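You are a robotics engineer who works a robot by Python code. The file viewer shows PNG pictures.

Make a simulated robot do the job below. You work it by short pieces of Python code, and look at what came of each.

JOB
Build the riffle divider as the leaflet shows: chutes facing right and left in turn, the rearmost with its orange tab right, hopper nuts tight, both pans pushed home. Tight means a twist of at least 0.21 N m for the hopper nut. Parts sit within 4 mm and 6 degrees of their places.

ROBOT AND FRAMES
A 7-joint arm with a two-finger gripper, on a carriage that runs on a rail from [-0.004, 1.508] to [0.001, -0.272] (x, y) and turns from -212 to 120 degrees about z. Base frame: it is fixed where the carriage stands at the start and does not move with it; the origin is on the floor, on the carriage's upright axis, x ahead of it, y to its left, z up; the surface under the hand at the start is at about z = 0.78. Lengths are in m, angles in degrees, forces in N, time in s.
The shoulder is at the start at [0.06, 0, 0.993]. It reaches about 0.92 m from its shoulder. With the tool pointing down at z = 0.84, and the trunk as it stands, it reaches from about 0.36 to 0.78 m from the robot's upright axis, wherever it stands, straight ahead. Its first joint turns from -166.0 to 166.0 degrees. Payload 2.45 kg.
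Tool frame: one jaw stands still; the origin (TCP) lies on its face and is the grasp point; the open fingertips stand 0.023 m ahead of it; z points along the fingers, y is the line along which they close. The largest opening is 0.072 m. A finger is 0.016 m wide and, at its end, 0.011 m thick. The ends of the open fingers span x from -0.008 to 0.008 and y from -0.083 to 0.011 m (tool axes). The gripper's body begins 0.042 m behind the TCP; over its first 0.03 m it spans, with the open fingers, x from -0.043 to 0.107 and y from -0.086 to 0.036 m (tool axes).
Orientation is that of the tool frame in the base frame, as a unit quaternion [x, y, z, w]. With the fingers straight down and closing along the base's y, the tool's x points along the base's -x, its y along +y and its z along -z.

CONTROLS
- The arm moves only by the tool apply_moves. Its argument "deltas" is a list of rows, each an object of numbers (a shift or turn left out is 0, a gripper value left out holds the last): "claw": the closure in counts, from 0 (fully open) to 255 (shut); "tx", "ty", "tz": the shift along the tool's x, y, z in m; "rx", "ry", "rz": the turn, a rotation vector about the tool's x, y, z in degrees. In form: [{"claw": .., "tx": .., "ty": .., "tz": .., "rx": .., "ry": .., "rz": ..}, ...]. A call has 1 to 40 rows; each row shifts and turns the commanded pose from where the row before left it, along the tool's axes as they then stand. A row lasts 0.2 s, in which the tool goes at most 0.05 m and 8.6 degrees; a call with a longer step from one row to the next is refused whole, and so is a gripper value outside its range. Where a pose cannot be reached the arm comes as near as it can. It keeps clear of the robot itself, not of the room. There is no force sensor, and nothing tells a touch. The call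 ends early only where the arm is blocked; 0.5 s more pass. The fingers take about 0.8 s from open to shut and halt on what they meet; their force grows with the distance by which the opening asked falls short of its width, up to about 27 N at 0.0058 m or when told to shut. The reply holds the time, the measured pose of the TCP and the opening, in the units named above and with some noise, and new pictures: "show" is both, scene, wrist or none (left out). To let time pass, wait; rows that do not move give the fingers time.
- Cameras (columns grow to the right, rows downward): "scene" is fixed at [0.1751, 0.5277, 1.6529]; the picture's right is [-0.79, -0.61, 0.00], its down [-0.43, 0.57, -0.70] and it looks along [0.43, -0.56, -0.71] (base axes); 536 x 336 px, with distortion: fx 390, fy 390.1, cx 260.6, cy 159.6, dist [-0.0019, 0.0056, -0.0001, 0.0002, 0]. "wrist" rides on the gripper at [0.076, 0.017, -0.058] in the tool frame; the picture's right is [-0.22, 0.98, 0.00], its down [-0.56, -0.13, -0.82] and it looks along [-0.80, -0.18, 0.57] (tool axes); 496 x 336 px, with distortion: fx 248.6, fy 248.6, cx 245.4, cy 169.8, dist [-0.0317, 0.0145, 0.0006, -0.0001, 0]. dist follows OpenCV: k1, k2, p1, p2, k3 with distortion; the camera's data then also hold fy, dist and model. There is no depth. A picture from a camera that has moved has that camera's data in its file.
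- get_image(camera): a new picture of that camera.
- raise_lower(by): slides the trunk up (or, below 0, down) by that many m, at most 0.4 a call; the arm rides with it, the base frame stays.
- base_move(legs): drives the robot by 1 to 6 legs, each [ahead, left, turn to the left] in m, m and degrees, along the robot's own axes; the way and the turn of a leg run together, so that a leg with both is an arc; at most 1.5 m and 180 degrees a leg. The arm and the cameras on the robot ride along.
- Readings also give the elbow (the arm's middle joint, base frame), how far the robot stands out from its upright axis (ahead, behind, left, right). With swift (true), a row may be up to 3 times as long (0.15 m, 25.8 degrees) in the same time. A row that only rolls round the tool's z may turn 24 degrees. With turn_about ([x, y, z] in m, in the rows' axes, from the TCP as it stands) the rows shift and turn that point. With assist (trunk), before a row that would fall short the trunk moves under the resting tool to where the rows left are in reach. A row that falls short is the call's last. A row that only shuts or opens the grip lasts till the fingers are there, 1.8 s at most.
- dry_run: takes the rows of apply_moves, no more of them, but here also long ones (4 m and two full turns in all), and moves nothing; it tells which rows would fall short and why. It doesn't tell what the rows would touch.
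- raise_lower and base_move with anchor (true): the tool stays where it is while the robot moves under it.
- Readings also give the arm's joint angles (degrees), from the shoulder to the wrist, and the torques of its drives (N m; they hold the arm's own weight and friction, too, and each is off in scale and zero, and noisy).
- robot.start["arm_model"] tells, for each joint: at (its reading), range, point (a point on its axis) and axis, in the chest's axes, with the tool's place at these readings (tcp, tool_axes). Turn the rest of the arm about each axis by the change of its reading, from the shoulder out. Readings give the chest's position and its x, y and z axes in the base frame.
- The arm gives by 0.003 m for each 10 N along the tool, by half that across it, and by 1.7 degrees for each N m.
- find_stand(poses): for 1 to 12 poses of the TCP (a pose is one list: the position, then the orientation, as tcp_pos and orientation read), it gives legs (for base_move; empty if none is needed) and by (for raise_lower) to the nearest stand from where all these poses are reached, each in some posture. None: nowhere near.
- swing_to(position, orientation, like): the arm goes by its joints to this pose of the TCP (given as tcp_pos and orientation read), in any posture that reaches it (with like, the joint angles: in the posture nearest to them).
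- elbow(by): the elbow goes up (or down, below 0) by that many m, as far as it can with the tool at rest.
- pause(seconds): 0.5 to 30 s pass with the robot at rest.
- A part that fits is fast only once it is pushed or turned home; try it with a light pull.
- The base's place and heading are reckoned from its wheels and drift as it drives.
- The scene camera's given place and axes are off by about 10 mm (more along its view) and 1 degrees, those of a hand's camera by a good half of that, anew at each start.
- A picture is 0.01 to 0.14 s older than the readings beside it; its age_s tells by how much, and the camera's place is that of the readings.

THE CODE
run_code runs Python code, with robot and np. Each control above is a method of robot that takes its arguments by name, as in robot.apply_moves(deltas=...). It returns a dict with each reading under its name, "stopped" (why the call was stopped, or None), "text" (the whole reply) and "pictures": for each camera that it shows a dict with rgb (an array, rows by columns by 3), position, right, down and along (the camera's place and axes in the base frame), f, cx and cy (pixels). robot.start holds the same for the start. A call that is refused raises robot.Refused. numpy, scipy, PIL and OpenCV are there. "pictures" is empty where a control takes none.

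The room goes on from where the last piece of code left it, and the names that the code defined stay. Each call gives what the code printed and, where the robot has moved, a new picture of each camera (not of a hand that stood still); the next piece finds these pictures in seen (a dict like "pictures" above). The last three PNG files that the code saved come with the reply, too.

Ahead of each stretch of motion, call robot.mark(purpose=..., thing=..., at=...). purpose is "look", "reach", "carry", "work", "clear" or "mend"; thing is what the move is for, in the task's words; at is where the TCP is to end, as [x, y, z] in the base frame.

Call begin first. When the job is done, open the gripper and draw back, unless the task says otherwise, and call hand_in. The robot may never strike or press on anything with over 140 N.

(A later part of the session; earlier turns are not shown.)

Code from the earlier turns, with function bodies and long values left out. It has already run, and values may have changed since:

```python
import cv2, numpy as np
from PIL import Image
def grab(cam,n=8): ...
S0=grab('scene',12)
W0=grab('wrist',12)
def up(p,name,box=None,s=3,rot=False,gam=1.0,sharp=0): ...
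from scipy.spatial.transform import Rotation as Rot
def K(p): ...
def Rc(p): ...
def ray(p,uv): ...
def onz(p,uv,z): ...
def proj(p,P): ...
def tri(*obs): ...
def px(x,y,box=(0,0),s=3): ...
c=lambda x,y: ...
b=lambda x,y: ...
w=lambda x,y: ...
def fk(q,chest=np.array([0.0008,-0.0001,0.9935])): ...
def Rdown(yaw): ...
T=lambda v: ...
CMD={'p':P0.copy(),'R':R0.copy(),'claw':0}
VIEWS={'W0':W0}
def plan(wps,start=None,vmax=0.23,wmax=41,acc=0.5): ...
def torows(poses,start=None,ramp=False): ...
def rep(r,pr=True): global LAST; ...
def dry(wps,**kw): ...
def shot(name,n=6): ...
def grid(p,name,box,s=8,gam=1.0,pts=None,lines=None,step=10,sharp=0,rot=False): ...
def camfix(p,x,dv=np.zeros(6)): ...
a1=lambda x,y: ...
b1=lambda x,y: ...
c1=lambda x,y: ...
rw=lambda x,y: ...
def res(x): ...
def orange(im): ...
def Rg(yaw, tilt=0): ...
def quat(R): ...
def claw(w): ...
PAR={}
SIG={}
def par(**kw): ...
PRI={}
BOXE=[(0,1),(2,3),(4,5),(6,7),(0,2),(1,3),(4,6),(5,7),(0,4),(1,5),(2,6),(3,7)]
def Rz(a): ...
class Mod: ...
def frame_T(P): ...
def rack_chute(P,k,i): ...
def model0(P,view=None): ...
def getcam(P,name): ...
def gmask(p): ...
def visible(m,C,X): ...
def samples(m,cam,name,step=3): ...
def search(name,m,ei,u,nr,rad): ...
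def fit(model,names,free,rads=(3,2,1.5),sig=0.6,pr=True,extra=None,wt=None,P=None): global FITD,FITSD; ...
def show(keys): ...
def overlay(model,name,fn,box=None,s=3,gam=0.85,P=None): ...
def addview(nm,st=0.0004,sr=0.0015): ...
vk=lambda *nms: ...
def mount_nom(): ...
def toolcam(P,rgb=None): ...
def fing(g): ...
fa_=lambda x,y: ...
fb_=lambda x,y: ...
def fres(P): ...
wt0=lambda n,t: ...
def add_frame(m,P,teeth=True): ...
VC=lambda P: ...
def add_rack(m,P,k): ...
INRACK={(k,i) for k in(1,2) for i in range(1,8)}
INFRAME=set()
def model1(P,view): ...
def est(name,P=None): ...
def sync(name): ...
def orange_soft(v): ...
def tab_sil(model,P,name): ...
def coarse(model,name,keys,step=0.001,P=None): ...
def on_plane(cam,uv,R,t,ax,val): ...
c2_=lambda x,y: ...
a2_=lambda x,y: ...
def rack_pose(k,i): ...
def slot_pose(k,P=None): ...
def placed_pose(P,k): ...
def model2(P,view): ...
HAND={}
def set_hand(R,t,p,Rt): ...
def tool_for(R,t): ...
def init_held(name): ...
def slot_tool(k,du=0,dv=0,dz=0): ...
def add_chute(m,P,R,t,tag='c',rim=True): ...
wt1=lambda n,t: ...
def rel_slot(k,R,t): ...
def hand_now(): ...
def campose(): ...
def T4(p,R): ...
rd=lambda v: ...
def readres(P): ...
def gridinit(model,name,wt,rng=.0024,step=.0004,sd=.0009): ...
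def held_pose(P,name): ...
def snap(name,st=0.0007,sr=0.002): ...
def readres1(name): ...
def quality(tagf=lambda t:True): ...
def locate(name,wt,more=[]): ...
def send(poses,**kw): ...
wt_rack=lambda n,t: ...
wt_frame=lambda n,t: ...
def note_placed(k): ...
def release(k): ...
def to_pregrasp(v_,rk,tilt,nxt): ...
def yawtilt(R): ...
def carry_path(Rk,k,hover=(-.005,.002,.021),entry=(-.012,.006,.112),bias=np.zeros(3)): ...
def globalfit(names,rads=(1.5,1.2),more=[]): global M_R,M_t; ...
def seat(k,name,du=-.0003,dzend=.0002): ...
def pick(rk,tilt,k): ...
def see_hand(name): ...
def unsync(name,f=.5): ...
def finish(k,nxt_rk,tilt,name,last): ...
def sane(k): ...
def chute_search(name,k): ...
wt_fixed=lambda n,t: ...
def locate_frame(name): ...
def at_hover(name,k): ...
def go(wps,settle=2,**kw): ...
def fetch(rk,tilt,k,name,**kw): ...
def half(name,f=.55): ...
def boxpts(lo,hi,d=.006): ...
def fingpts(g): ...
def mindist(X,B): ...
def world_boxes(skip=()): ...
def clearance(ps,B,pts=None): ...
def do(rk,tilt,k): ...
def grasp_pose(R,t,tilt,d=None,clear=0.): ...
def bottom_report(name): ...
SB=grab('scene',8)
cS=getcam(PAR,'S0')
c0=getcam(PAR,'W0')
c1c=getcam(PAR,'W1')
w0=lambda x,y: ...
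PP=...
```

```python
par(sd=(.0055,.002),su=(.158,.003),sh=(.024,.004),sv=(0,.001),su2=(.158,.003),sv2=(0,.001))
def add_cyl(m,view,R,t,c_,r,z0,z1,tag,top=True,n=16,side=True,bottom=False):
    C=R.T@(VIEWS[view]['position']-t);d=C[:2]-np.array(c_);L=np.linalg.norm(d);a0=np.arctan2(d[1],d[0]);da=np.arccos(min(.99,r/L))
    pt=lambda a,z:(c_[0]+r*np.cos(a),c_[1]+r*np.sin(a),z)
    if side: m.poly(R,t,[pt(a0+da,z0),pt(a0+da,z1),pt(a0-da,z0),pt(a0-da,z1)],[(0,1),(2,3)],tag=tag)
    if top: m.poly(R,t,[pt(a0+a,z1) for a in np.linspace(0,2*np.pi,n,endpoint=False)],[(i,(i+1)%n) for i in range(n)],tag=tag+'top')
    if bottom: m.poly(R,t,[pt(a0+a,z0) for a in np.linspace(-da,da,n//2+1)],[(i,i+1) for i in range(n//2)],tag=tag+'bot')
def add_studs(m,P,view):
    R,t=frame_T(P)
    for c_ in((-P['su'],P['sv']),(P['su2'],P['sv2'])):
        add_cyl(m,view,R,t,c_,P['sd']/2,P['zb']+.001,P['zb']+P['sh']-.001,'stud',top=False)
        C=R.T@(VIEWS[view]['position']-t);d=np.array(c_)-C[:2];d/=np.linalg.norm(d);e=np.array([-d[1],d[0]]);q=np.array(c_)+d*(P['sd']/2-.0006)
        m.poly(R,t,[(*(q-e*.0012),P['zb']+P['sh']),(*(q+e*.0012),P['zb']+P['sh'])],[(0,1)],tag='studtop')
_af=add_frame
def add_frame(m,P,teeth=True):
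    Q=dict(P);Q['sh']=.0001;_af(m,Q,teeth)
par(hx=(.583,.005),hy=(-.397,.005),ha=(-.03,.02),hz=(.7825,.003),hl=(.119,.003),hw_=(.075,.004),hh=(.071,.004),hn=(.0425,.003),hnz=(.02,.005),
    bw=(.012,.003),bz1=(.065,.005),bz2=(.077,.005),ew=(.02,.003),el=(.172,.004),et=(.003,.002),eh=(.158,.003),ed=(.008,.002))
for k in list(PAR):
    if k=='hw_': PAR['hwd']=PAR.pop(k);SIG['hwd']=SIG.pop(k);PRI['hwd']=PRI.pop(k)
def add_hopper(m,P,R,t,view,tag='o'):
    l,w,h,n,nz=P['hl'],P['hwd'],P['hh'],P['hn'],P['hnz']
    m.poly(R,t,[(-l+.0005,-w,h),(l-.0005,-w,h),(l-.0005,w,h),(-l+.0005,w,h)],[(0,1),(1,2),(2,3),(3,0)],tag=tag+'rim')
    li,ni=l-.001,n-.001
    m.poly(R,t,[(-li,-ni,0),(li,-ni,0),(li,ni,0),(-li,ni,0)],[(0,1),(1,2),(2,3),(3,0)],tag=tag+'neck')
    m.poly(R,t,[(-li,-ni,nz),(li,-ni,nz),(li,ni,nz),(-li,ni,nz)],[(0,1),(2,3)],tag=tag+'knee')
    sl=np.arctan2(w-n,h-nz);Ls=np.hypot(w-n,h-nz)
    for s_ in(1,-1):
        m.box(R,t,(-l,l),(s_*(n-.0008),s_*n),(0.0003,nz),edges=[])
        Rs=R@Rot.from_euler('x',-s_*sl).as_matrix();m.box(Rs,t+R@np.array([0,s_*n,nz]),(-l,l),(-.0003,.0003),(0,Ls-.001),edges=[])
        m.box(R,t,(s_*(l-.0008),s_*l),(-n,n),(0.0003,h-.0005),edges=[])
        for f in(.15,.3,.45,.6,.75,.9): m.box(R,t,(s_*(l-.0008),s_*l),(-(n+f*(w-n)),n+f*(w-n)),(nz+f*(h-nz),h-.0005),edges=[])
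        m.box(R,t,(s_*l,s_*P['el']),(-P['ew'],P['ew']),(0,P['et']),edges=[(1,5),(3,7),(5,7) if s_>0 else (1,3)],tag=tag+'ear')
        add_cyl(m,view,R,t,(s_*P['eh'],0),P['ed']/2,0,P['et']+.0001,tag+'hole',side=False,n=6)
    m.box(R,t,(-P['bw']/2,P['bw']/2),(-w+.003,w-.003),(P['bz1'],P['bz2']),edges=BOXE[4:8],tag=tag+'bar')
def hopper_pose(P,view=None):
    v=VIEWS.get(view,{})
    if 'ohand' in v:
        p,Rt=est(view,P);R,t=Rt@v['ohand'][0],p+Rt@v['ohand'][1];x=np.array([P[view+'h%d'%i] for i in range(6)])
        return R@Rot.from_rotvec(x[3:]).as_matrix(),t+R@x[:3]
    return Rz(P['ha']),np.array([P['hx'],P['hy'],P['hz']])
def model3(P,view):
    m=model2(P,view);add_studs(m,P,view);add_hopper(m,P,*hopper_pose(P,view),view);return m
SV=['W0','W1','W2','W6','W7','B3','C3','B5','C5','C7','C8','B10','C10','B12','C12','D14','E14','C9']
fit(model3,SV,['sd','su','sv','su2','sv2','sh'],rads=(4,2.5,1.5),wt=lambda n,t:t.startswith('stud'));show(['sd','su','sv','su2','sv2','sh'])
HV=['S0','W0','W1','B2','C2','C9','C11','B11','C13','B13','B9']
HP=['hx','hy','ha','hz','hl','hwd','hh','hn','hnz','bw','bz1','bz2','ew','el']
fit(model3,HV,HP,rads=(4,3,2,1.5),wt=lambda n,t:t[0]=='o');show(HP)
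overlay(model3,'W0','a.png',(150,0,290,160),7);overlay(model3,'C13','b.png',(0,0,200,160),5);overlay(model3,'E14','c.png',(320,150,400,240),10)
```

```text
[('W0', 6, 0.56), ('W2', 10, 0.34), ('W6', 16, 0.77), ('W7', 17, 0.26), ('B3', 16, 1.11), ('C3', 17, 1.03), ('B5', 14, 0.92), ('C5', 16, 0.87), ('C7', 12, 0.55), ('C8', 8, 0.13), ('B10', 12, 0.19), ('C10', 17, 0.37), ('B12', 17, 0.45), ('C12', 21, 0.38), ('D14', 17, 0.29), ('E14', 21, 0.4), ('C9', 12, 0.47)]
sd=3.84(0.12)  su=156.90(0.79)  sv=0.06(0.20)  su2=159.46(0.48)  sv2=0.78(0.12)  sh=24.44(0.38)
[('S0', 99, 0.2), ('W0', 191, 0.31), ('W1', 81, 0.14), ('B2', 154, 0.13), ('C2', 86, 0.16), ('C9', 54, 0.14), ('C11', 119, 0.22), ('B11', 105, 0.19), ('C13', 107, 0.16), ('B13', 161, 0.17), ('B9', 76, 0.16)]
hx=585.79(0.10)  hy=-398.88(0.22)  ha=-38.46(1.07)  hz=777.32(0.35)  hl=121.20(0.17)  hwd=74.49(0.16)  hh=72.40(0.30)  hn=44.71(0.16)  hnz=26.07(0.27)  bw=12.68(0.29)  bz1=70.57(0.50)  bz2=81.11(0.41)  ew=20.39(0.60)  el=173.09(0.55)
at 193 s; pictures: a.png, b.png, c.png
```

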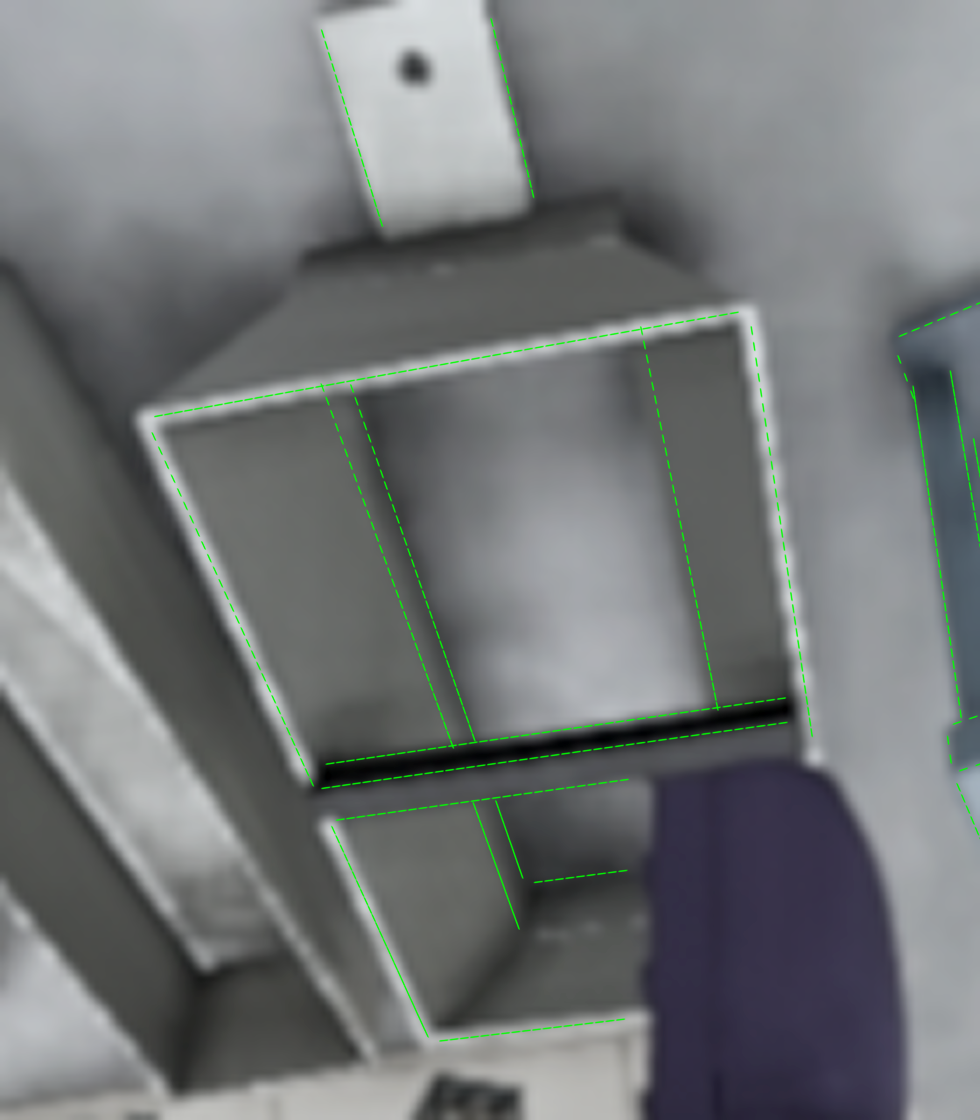

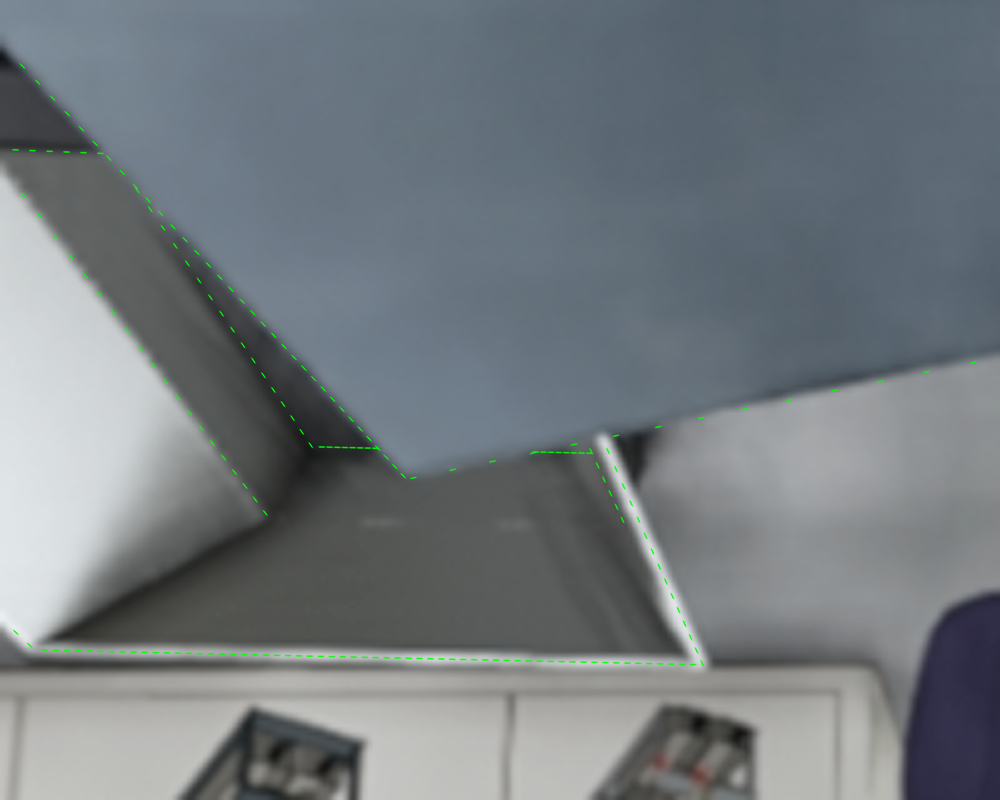

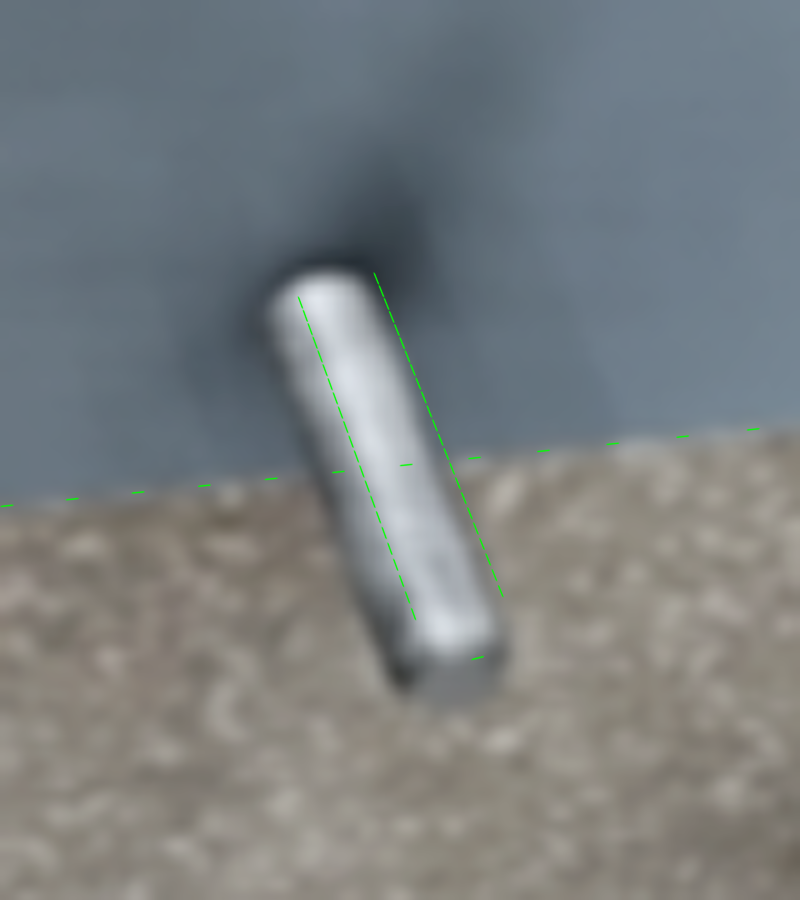

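```python
def circ(c_,r,z,n=24): return np.array([(c_[0]+r*np.cos(a),c_[1]+r*np.sin(a),z) for a in np.linspace(0,2*np.pi,n+1)])
def montage(items,fn,cols=4,s=10,hw=(16,24),gam=.8):
    tiles=[]
    for nm,lines,ctr in items:
        C=getcam(PAR,nm);u=proj(C,ctr)[0].round().astype(int);H,Wd=C['rgb'].shape[:2]
        x0=int(np.clip(u[0]-hw[0],0,Wd-2*hw[0]));y0=int(np.clip(u[1]-hw[1],0,H-2*hw[1]))
        grid(C,'/tmp/t.png',(x0,y0,x0+2*hw[0],y0+2*hw[1]),s,gam=gam,lines=[proj(C,l) for l in lines]);im=np.array(Image.open('/tmp/t.png'));cv2.putText(im,nm,(4,16),0,.6,(255,255,0),1);tiles.append(im)
    while len(tiles)%cols:tiles.append(tiles[0]*0)
    Image.fromarray(np.vstack([np.hstack(tiles[i:i+cols]) for i in range(0,len(tiles),cols)])).save(fn)
def studlines(sg,su=.158,d=.006,h=.024,sv=0):
    R,t=frame_T(PAR);return [circ((sg*su,sv),d/2,z)@R.T+t for z in(PAR['zb'],PAR['zb']+h)],R@np.array([sg*su,sv,PAR['zb']+h/2])+t
montage([(n,*studlines(-1)) for n in('W0','C8','C10','B12','C12','D14','E14','S0')],'a.png',hw=(18,28),s=9)
montage([(n,*studlines(1)) for n in('W2','W6','W7','B3','C3','B5','C5','S0')],'b.png',hw=(18,28),s=9)
```

```text
at 193 s; pictures: a.png, t.png, b.png
```

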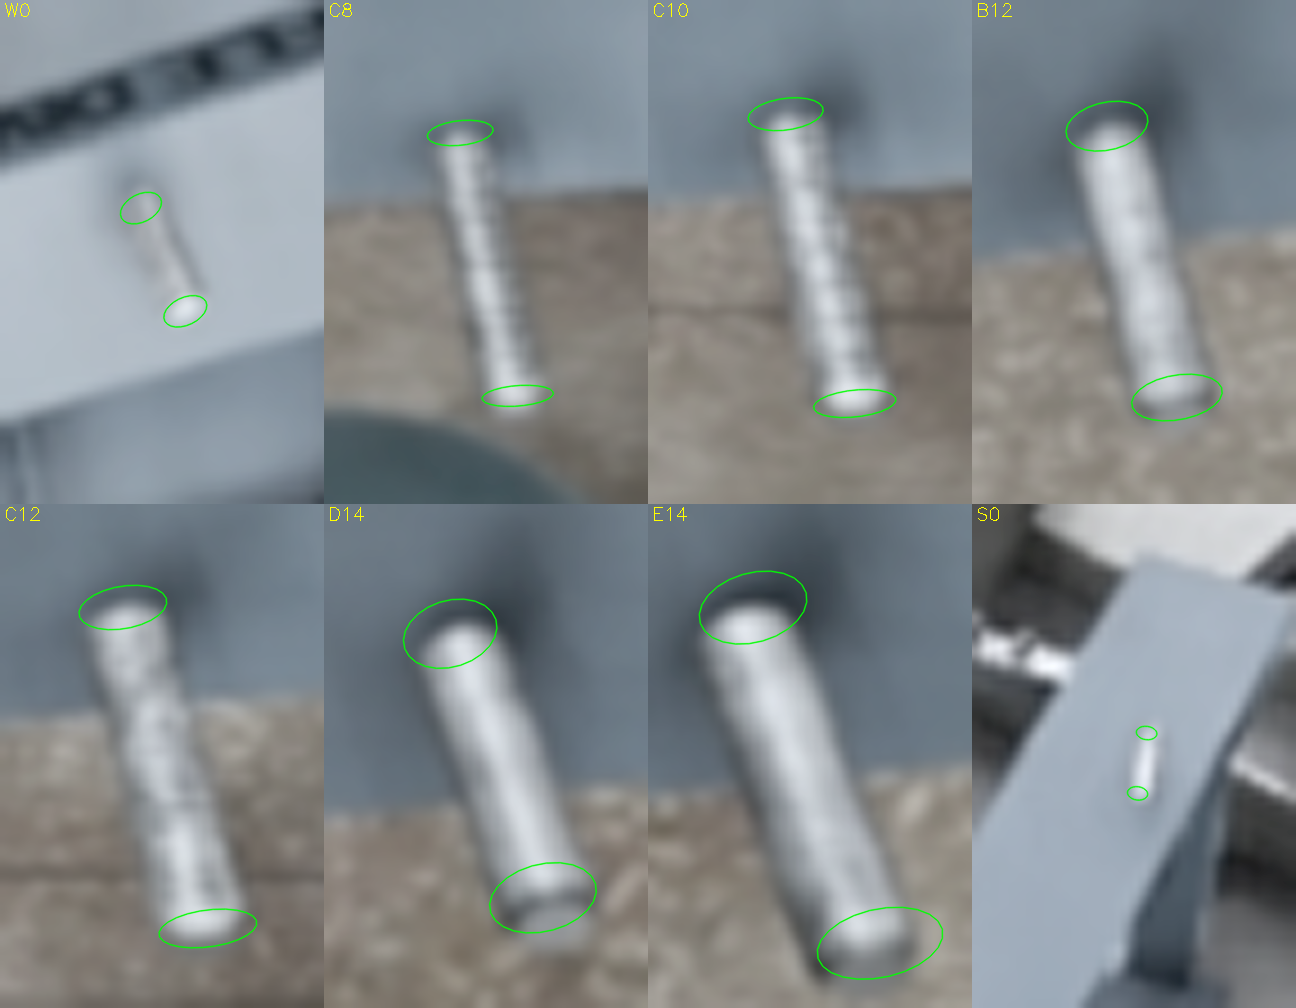

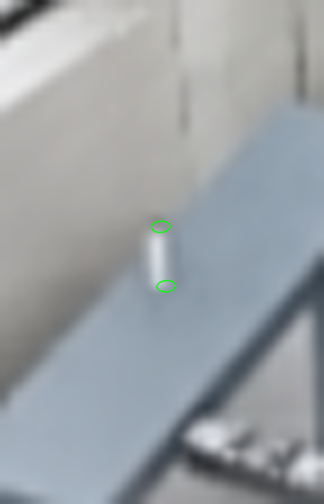

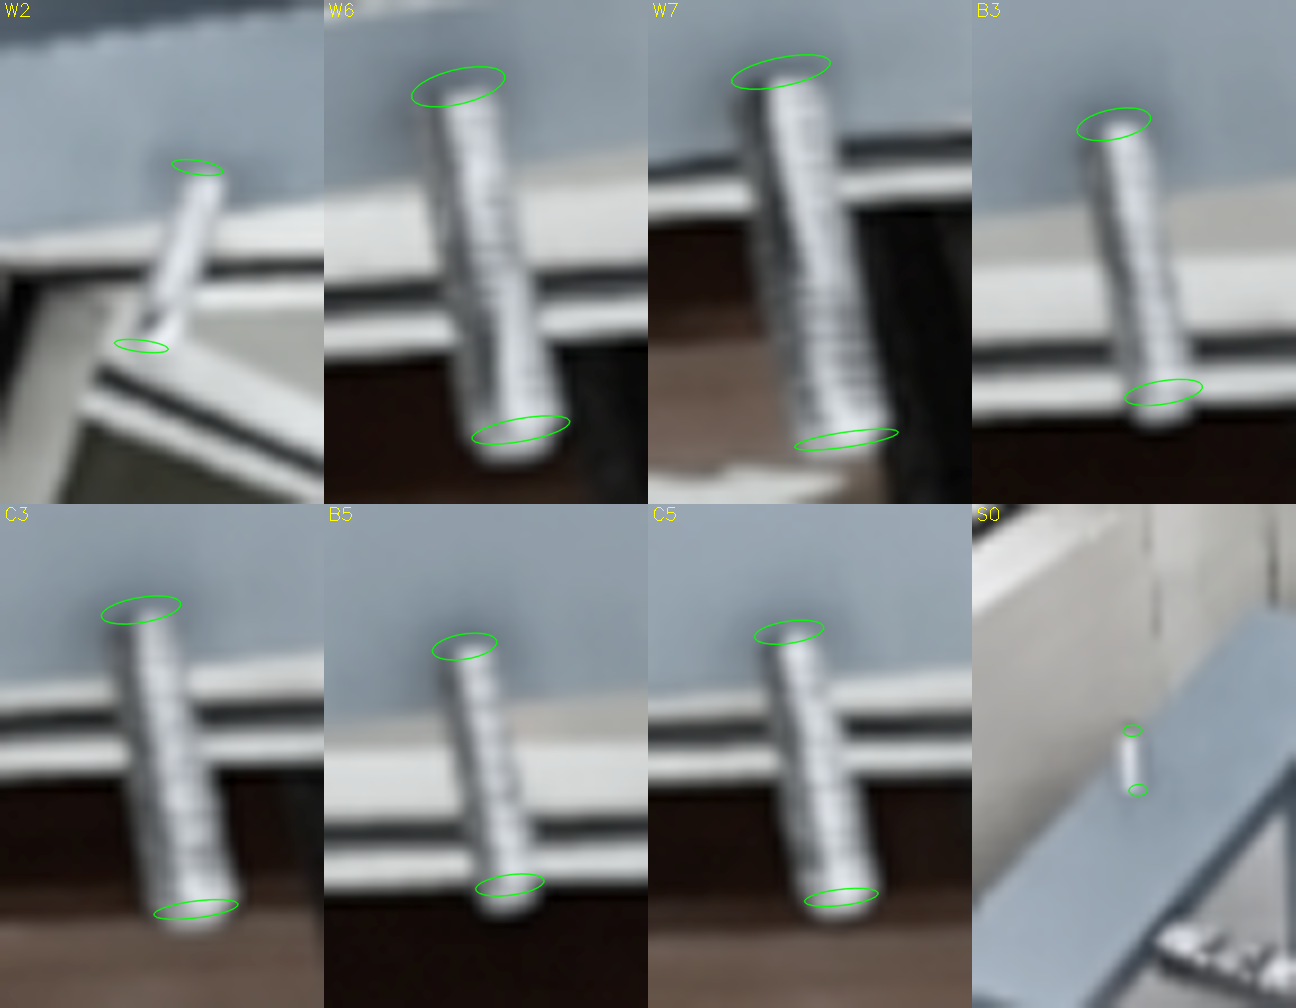

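```python
par(sd=(.006,.0001),su=(.160,.0005),su2=(.160,.0005),sv=(0,.0003),sv2=(0,.0003),sh=(.0255,.001));PAR['eh']=.160
for nm,(u1,u2) in {'leaf BL':(c(520,432),px(425,358)),'leaf BR':(px(1003,212),w(430,483)),'leaf TR':(px(924,3),w(441,778))}.items():
    print(nm,*tri((cS,u1),(c1c if nm=='leaf BL' else c0,u2)))
print('leaf TL',*tri((cS,px(711,128)),(getcam(PAR,'W6'),np.array([88.,266.]))))
note_placed(14);par(s14u=(-.0012,.0005),s13u=(.0006,.0005),s13a=(.003,.004),s13v=(0,.0006))
Ro,to=hopper_pose(PAR)
def hop_grasp(tilt=-12,clear=0,up=0):
    Ro,to=hopper_pose(PAR);Rt=Ro@Rg(-90,tilt);bar=to+Ro@np.array([PAR['bw']/2+clear,0,(PAR['bz1']+PAR['bz2'])/2+up])
    return bar-Rt@np.array([0,0,.010]),Rt
pg,Rt=hop_grasp(clear=.005);print(pg,yawtilt(Rt))
p=CMD['p'].copy();v_=hand_now()[0][:,1];y0,t0=yawtilt(CMD['R']);y1,t1=yawtilt(Rt)
wp=[dict(p=p+.002*v_+[0,0,.004],v=.05,blend=.002),dict(p=p+.003*v_+[0,0,.03],v=.12,blend=.012),dict(p=[.562,-.24,1.045],R=Rg(y0+(y1-y0)*.5,-12),blend=.05,claw=claw(.03)),
    dict(p=[.585,-.385,1.0],R=Rg(y0+(y1-y0)*.95,-12),blend=.04,claw=claw(.034)),dict(p=pg+[0,0,.036],R=Rt,v=.15)]
VIEWS['Sx']=dict(S0);VIEWS['Sx'].update(rack=set(),frame=set(INFRAME));B=model3(PAR,'Sx').B
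Rf,tf=frame_T(PAR);STUDB=[(Rf,tf,np.array([s_*.16-.003,-.003,PAR['zb']]),np.array([s_*.16+.003,.003,PAR['zb']+.0255])) for s_ in(1,-1)]
ps=plan(wp,start={**CMD,'claw':claw(.024)});print(clearance(ps+[(pg,Rt,claw(.034))],B+STUDB));r=robot.dry_run(deltas=torows(ps));print(r['text'])
```

```text
leaf BL [ 0.7881 -0.3246  0.7807] [array([0.3, 1.4]), array([-0.9,  2.6])]
leaf BR [ 0.7674 -0.7176  0.8041] [array([0. , 0.5]), array([-0.2,  0.6])]
leaf TR [ 0.9304 -0.7398  1.0417] [array([ 0.2, -0.7]), array([ 0.5, -0.8])]
leaf TL [ 0.9323 -0.3216  1.045 ] [array([-0.1,  0.1]), array([-0.6,  0.3])]
[ 0.597  -0.4014  0.8629] (np.float64(-92.20332831405177), np.float64(-12.0))
[(43, 2), (64, 16), (70, 22), (76, 33), (84, 30), (91, 37), (96, 43), (99, 46), (102, 39), (100, 52), (93, 78), (69, 78), (48, 50), (39, 26), (39, 17), (37, 5)]
every row is in reach
at 193 s; pictures: scene, wrist
```

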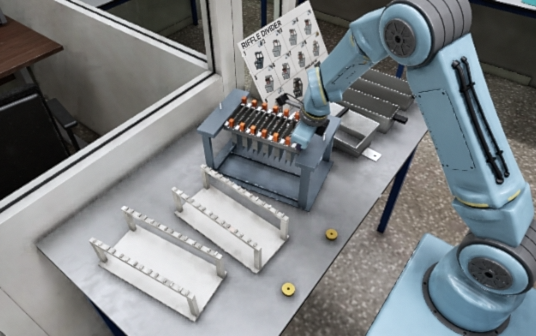

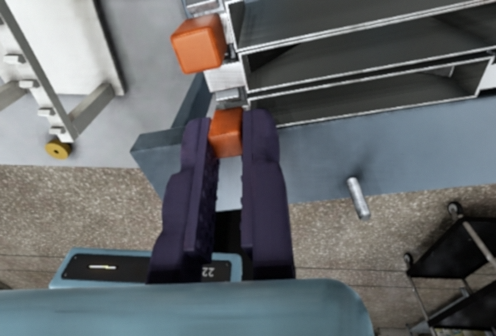

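```python
robot.mark(purpose='clear',thing='chute 14',at=(p+[0,0,.03]).tolist())
send([(p,CMD['R'],claw(.024))])
robot.mark(purpose='reach',thing='hopper',at=pg.tolist())
go(wp);snap('H1');overlay(model3,'H1','a.png')
SB=grab('scene',8);SB['rack']=set();SB['frame']=set(INFRAME);VIEWS['SB']=SB;overlay(model3,'SB','b.png',(185,70,350,190),8);up(SB,'c.png',(205,80,325,180),10,sharp=.5)
```

```text
t 193.4 tcp [ 0.5402 -0.1224  0.9883] err mm [ 1.4 -0.3 -0.1] rot err [-0.03 -0.13 -0.45] grip 0.0239 stopped None
   q [3.9, 32.3, -16.4, 113.6, 23.3, 32.3, 115.9] tau [-0.56, -21.3, -1.67, -5.45, 0.25, -0.03, 0.0]
t 197.0 tcp [ 0.5958 -0.4012  0.9002] err mm [-1.2  0.2  1.3] rot err [ 0.02 -0.05 -0.41] grip 0.0331 stopped None
   q [39.3, 67.7, -0.1, 51.4, -12.5, 80.9, 25.6] tau [-0.36, -31.75, -0.34, -7.27, 0.26, 0.18, 0.03]
at 197 s; pictures: scene, wrist, a.png, b.png, c.png
```

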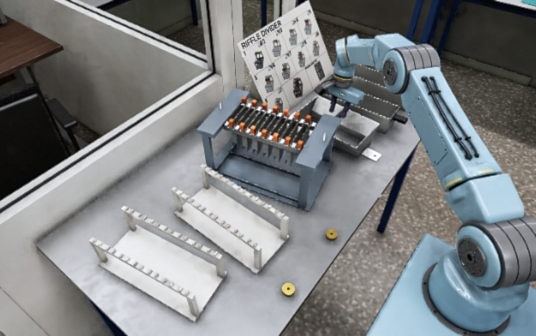

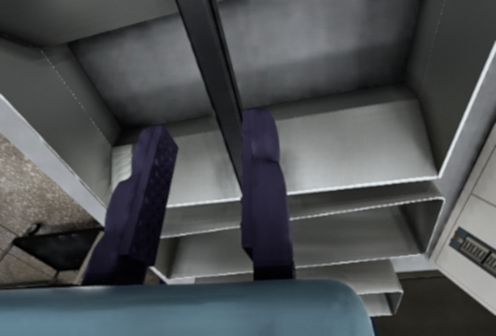

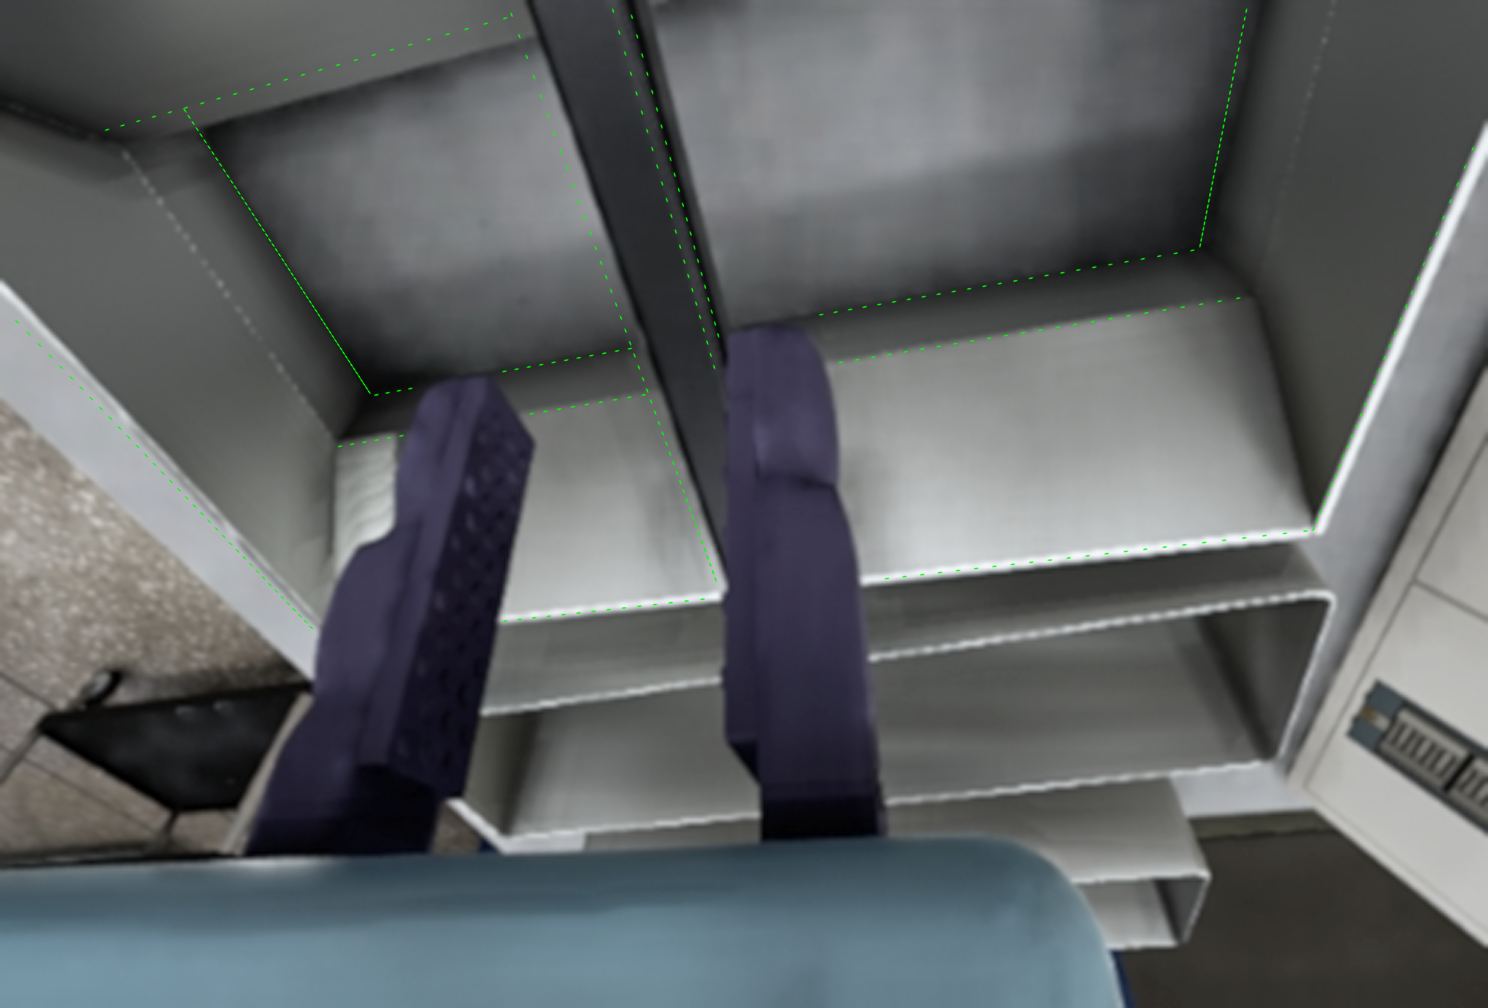

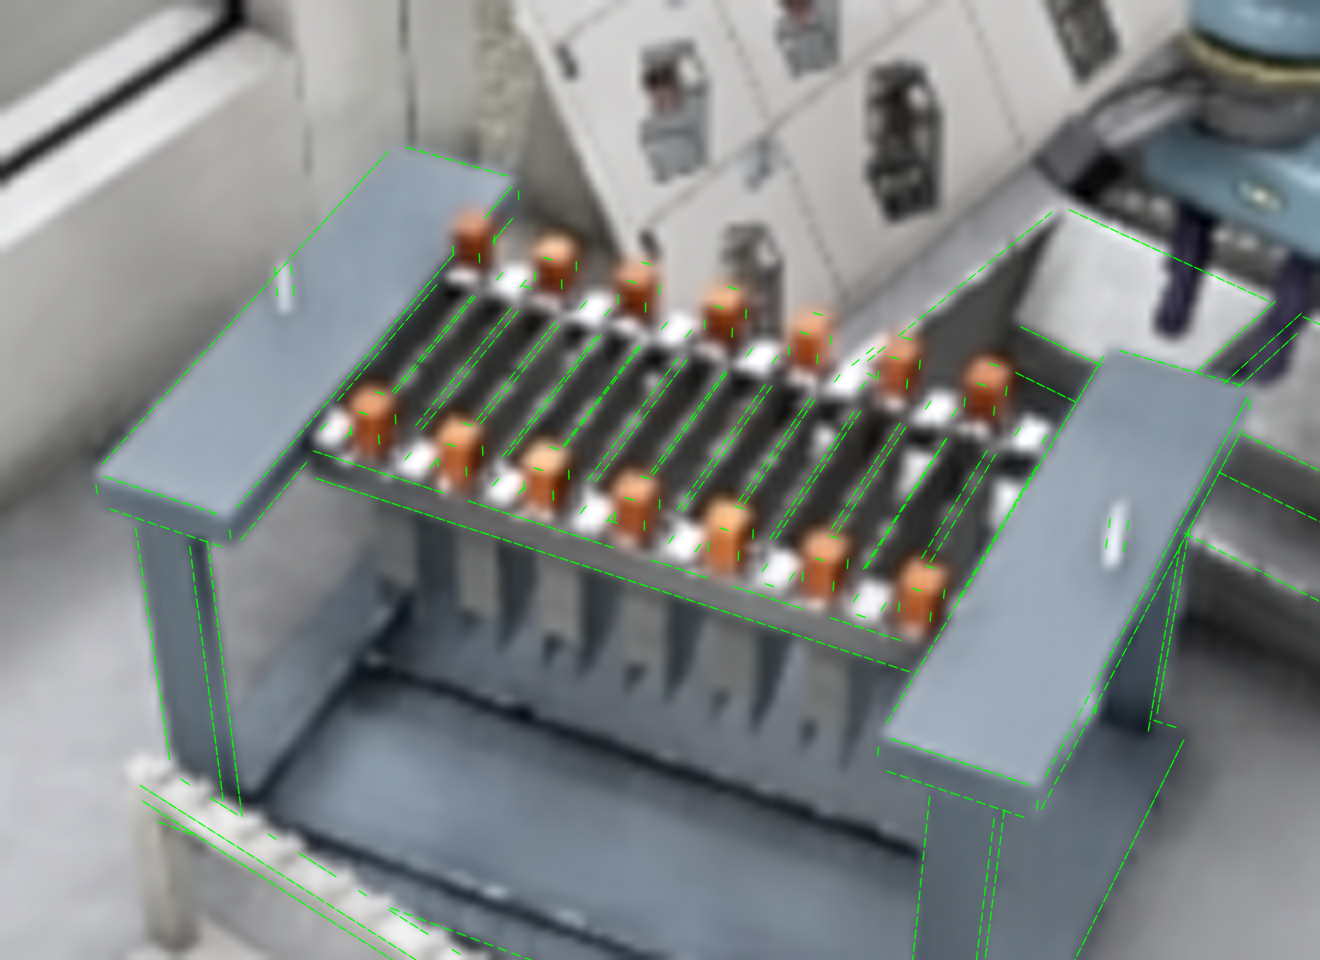

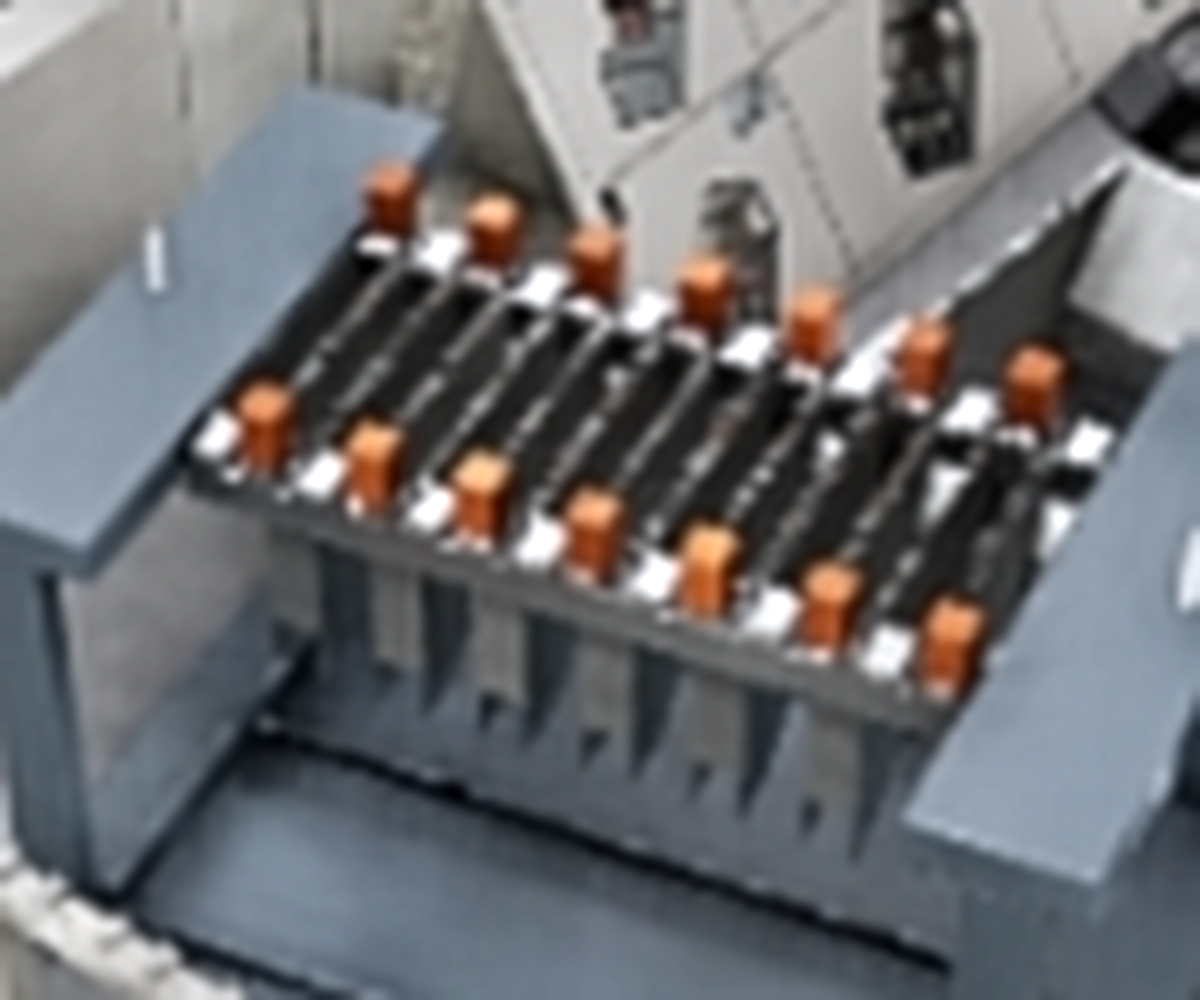

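```python
wt_o=lambda n,t:t[0]=='o' and t not in('ohole',)
gridinit(model3,'H1',wt_o,rng=.003,sd=.002)
fit(model3,['H1'],vk('H1')+['hx','hy','ha','hl','hn','hnz','bw','bz1','bz2'],rads=(6,4,2.5,1.5),wt=wt_o,extra=readres1('H1'));show(vk('H1'))
HP=['hx','hy','ha','hz','hl','hwd','hh','hn','hnz','bw','bz1','bz2','ew','el']
fit(model3,HV+['H1'],HP+vk('H1'),rads=(3,2,1.5),wt=wt_o,extra=readres1('H1'));show(HP);show(vk('H1'))
overlay(model3,'H1','a.png',(0,0,496,240),3)
```

```text
[('H1', 303, 0.14)]
H1_0=-1.36(0.47)  H1_1=-0.05(0.47)  H1_2=1.03(0.29)  H1_3=-0.89(1.26)  H1_4=2.49(1.23)  H1_5=0.38(1.35)
[('S0', 98, 0.25), ('W0', 212, 0.2), ('W1', 93, 0.1), ('B2', 154, 0.14), ('C2', 89, 0.2), ('C9', 57, 0.14), ('C11', 113, 0.12), ('B11', 123, 0.14), ('C13', 108, 0.11), ('B13', 164, 0.14), ('B9', 76, 0.12), ('H1', 317, 0.18)]
hx=585.79(0.09)  hy=-399.24(0.18)  ha=-40.45(0.86)  hz=779.34(0.29)  hl=121.16(0.15)  hwd=74.81(0.12)  hh=70.26(0.22)  hn=41.91(0.09)  hnz=26.50(0.22)  bw=13.28(0.14)  bz1=69.07(0.42)  bz2=78.66(0.36)  ew=20.21(0.49)  el=171.73(0.54)
H1_0=-1.96(0.16)  H1_1=0.86(0.25)  H1_2=1.10(0.17)  H1_3=-0.08(1.18)  H1_4=1.25(0.73)  H1_5=0.73(1.01)
at 197 s; pictures: a.png
```

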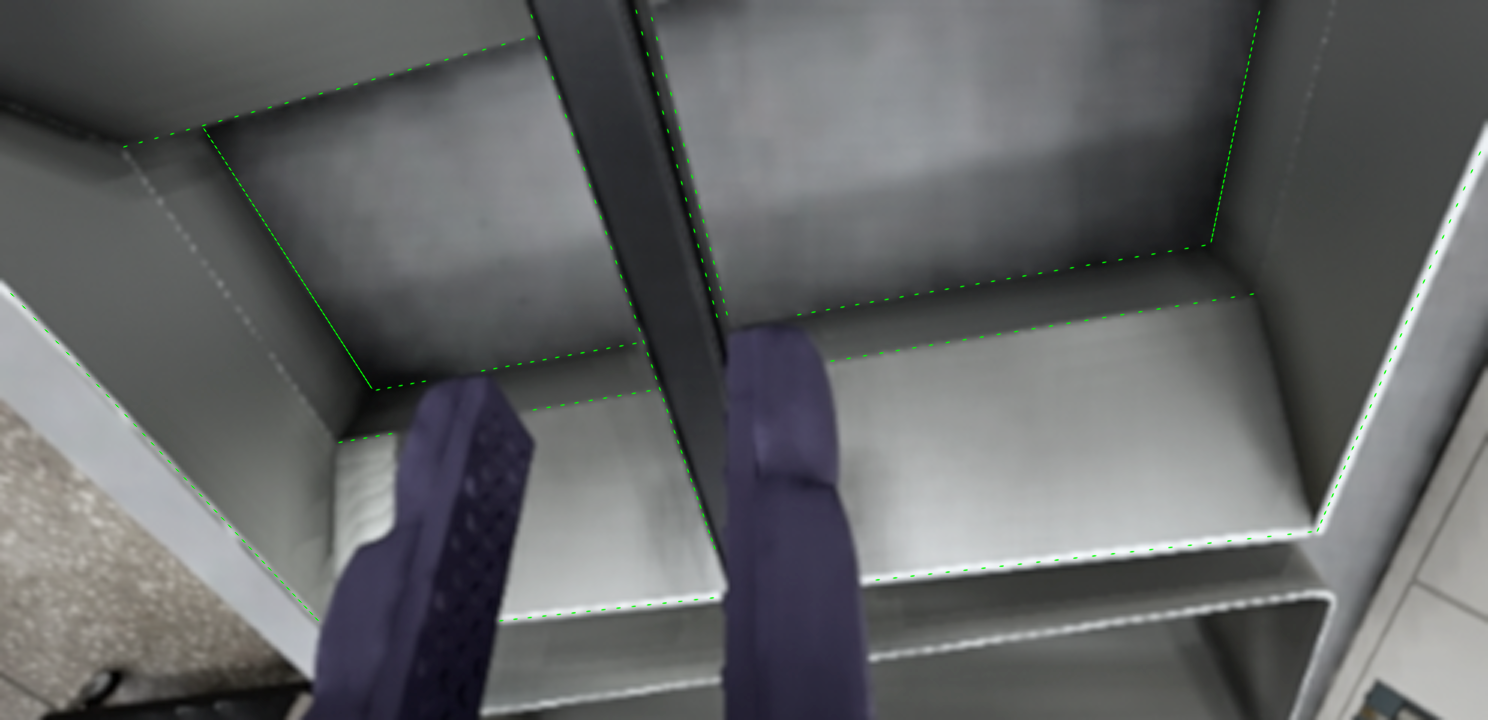

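```python
sync('H1');half('H1',.7)
pg,Rt=hop_grasp(clear=0.0);u_=hopper_pose(PAR)[0][:,0]
ps=plan([dict(p=pg+.003*u_+[0,0,.02],R=Rt,v=.08,blend=.005),dict(p=pg+.003*u_,claw=claw(.025),v=.06)])
ps+=[(pg,Rt,claw(.02)),(pg,Rt,255),(pg,Rt,255)]
robot.mark(purpose='reach',thing='hopper',at=pg.tolist())
send(ps);snap('H2');gridinit(model3,'H2',wt_o)
fit(model3,['H2'],vk('H2'),rads=(3,2,1.5),wt=wt_o,extra=readres1('H2'));show(vk('H2'));sync('H2')
overlay(model3,'H2','a.png',(0,0,496,280),3)
set_hand(*hopper_pose(PAR),CMD['p'],CMD['R']);print(HAND['t'],Rot.from_matrix(HAND['R']@Rg(-90,-12)).as_rotvec(degrees=True))
```

```text
H1 seen-cmd mm [-0.5  1.2  1.8] deg [ 0.06 -0.11 -0.38] | seen-read [0.8 1.  0.5] [ 0.04 -0.06  0.03]
t 199.0 tcp [ 0.5931 -0.4018  0.8632] err mm [ 0.8 -0.2  0.2] rot err [ 0.18 -0.09  0.03] grip 0.0137 stopped None
   q [40.5, 70.7, 2.1, 51.7, -13.2, 77.0, 26.7] tau [-1.29, -31.56, 0.4, -7.36, 0.32, 0.4, -0.02]
[('H2', 260, 0.17)]
H2_0=0.40(0.09)  H2_1=-0.00(0.17)  H2_2=0.84(0.14)  H2_3=0.26(1.18)  H2_4=-0.02(0.59)  H2_5=0.26(0.80)
H2 seen-cmd mm [-0.1 -0.3 -0.7] deg [ 0.13 -0.13  0.17] | seen-read [-0.9 -0.1 -0.9] [-0.05 -0.04  0.14]
[-0.0151 -0.0067  0.0816] [ 0.0883 -0.131   0.1914]
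at 199 s; pictures: scene, wrist, a.png
```

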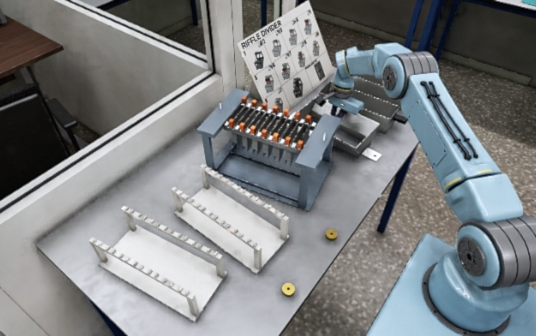

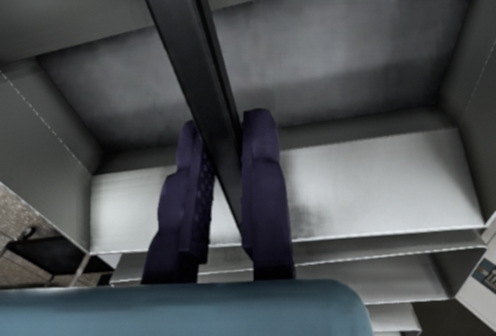

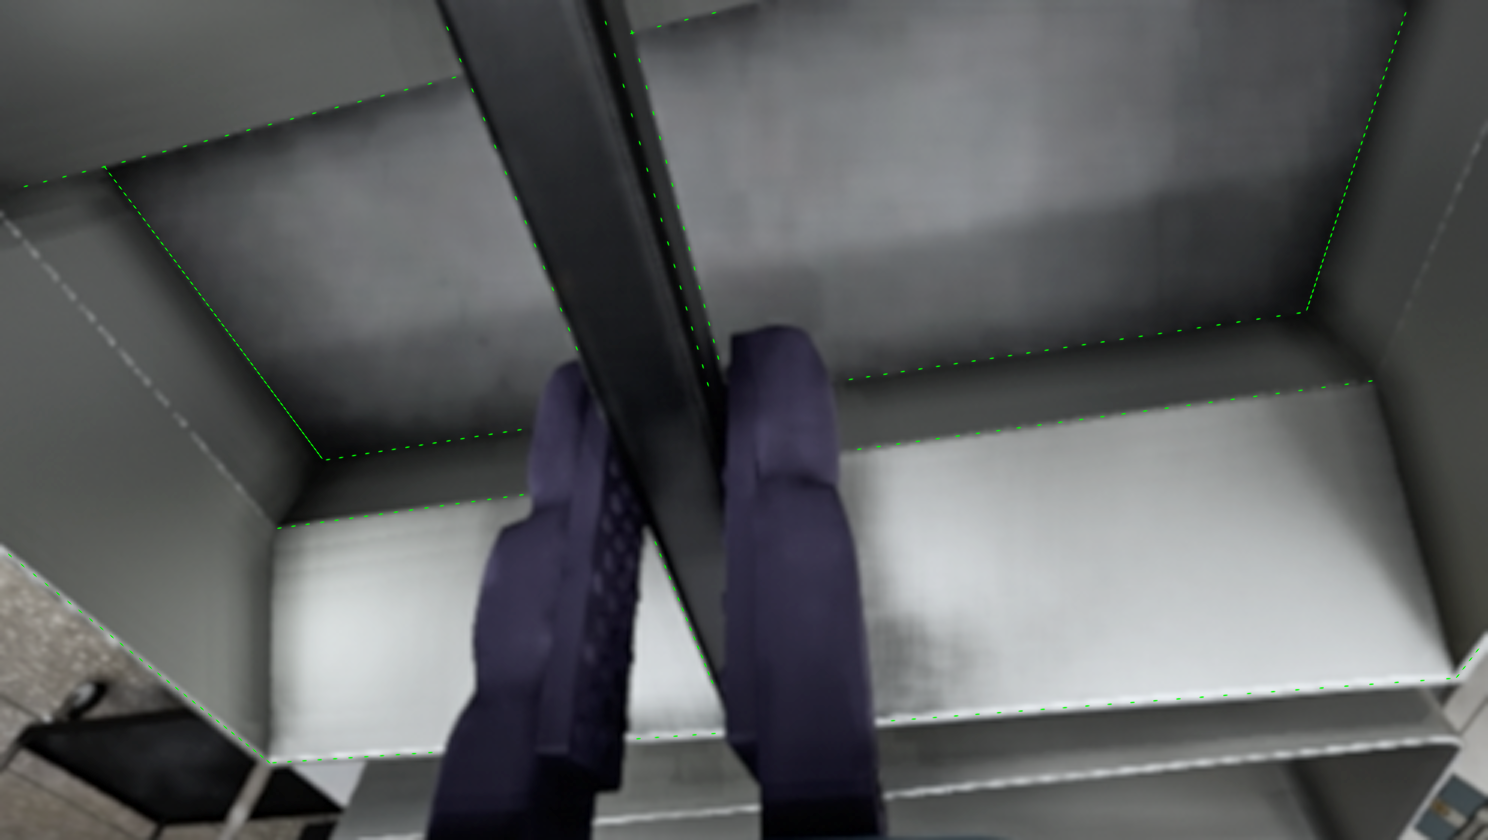

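```python
HAND['R0']=HAND['R'].copy();HAND['t0']=HAND['t'].copy()
def hop_tool(du=0,dv=0,dz=0,da=0):
    R,t=frame_T(PAR);return tool_for(R@Rz(da),t+R@np.array([du,dv,PAR['zb']+dz]))
HPT=np.vstack([boxpts([-.122,-.043,0],[.122,.043,.027],.01),boxpts([-.122,-.06,.027],[.122,.06,.05],.01),boxpts([-.122,-.076,.05],[.122,.076,.072],.01),boxpts([-.174,-.021,0],[.174,.021,.005],.008)])
p0=CMD['p'].copy();ph,Rh=hop_tool(dz=.0255+.008);y0,t0=yawtilt(CMD['R']);y1,t1=yawtilt(Rh);zc=ph[2]+.014
wp=[dict(p=p0+[0,0,.04],v=.08,blend=.02),dict(p=[p0[0]-.018,p0[1]+.008,zc],v=.18,blend=.025),dict(p=[ph[0]-.012,ph[1]-.03,zc],R=Rg(y0+(y1-y0)*.95,t0),v=.16,blend=.02),dict(p=ph+[0,0,.008],R=Rh,v=.08,blend=.005),dict(p=ph,v=.03)]
ps=plan(wp,acc=.35)
VIEWS['Sx']=dict(S0);VIEWS['Sx'].update(rack=set(),frame=set(INFRAME));B=model2(PAR,'Sx').B+STUDB
la=np.array([.775,-.32,.78]);lb=np.array([.932,-.32,1.045]);dl=(lb-la)/np.linalg.norm(lb-la);RL=np.c_[dl,[0,1,0],np.cross(dl,[0,1,0])]
LEAF=(RL,la,np.array([0,-.43,-.01]),np.array([.32,.005,.003]))
print([round(mindist((HPT@HAND['R'].T+HAND['t'])@R.T+p,B)[0]*1e3) for p,R,_ in ps])
print([round(mindist((HPT@HAND['R'].T+HAND['t'])@R.T+p,[LEAF])[0]*1e3) for p,R,_ in ps])
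print(robot.dry_run(deltas=torows(ps))['text'],len(ps))
```

```text
[37, 37, 37, 36, 30, 32, 50, 67, 59, 48, 48, 33, 29, 28, 23, 20, 18, 13, 8]
[13, 20, 32, 50, 71, 92, 112, 132, 134, 124, 114, 108, 113, 128, 151, 158, 163, 166, 164]
every row is in reach 19
at 199 s; pictures: scene, wrist
```

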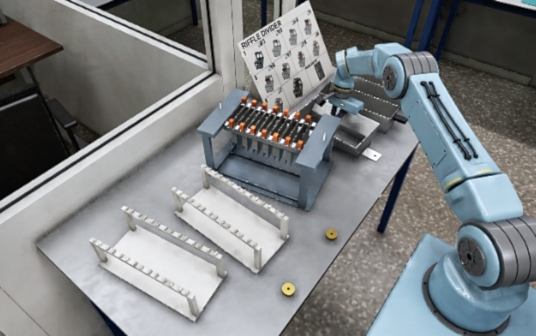

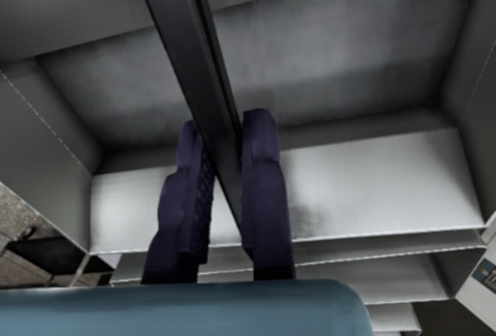

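```python
robot.mark(purpose='carry',thing='hopper',at=hop_tool()[0].tolist())
send(ps+[ps[-1]]*3)
def hop_see(name):
    v=snap(name);v['ohand']=(HAND['R0'].copy(),HAND['t0'].copy());v['racks']=False
    hk=[name+'h%d'%i for i in range(6)];par(**{k:(0,s) for k,s in zip(hk,[.0005,.001,.001,.02,.01,.006])})
    fit(model3,[name],hk,rads=(4,2.5,1.5),wt=wt_o,pr=False);print('  in hand',quality(),np.round([PAR[k]*1e3 for k in hk],1),np.round([FITSD[k]*1e3 for k in hk],1))
    set_hand(*hopper_pose(PAR,name),*est(name))
hop_see('H3');overlay(model3,'H3','a.png',(0,0,496,240),3)
def sshot(name,n=10):
    v=grab('scene',n);v['rack']=set();v['frame']=set(INFRAME);v['racks']=False;VIEWS[name]=v;return v
sshot('SH3');up(VIEWS['SH3'],'b.png',(195,40,355,170),8,sharp=.4)
```

```text
t 203.5 tcp [ 0.674  -0.1455  1.0758] err mm [ 2.3 -0.1 -2.2] rot err [-0.07  0.12  0.09] grip 0.0137 stopped None
   q [18.2, 48.4, 4.0, 60.9, -19.3, 91.3, 33.1] tau [-0.36, -31.29, 0.42, -8.53, 0.34, 0.4, -0.01]
  in hand n 313 med 0.30 in 0.86 [ 0.1 -0.1  0.2  1.2  0.5 -1. ] [0.1 0.1 0.1 2.6 0.6 1. ]
at 204 s; pictures: scene, wrist, a.png, b.png
```

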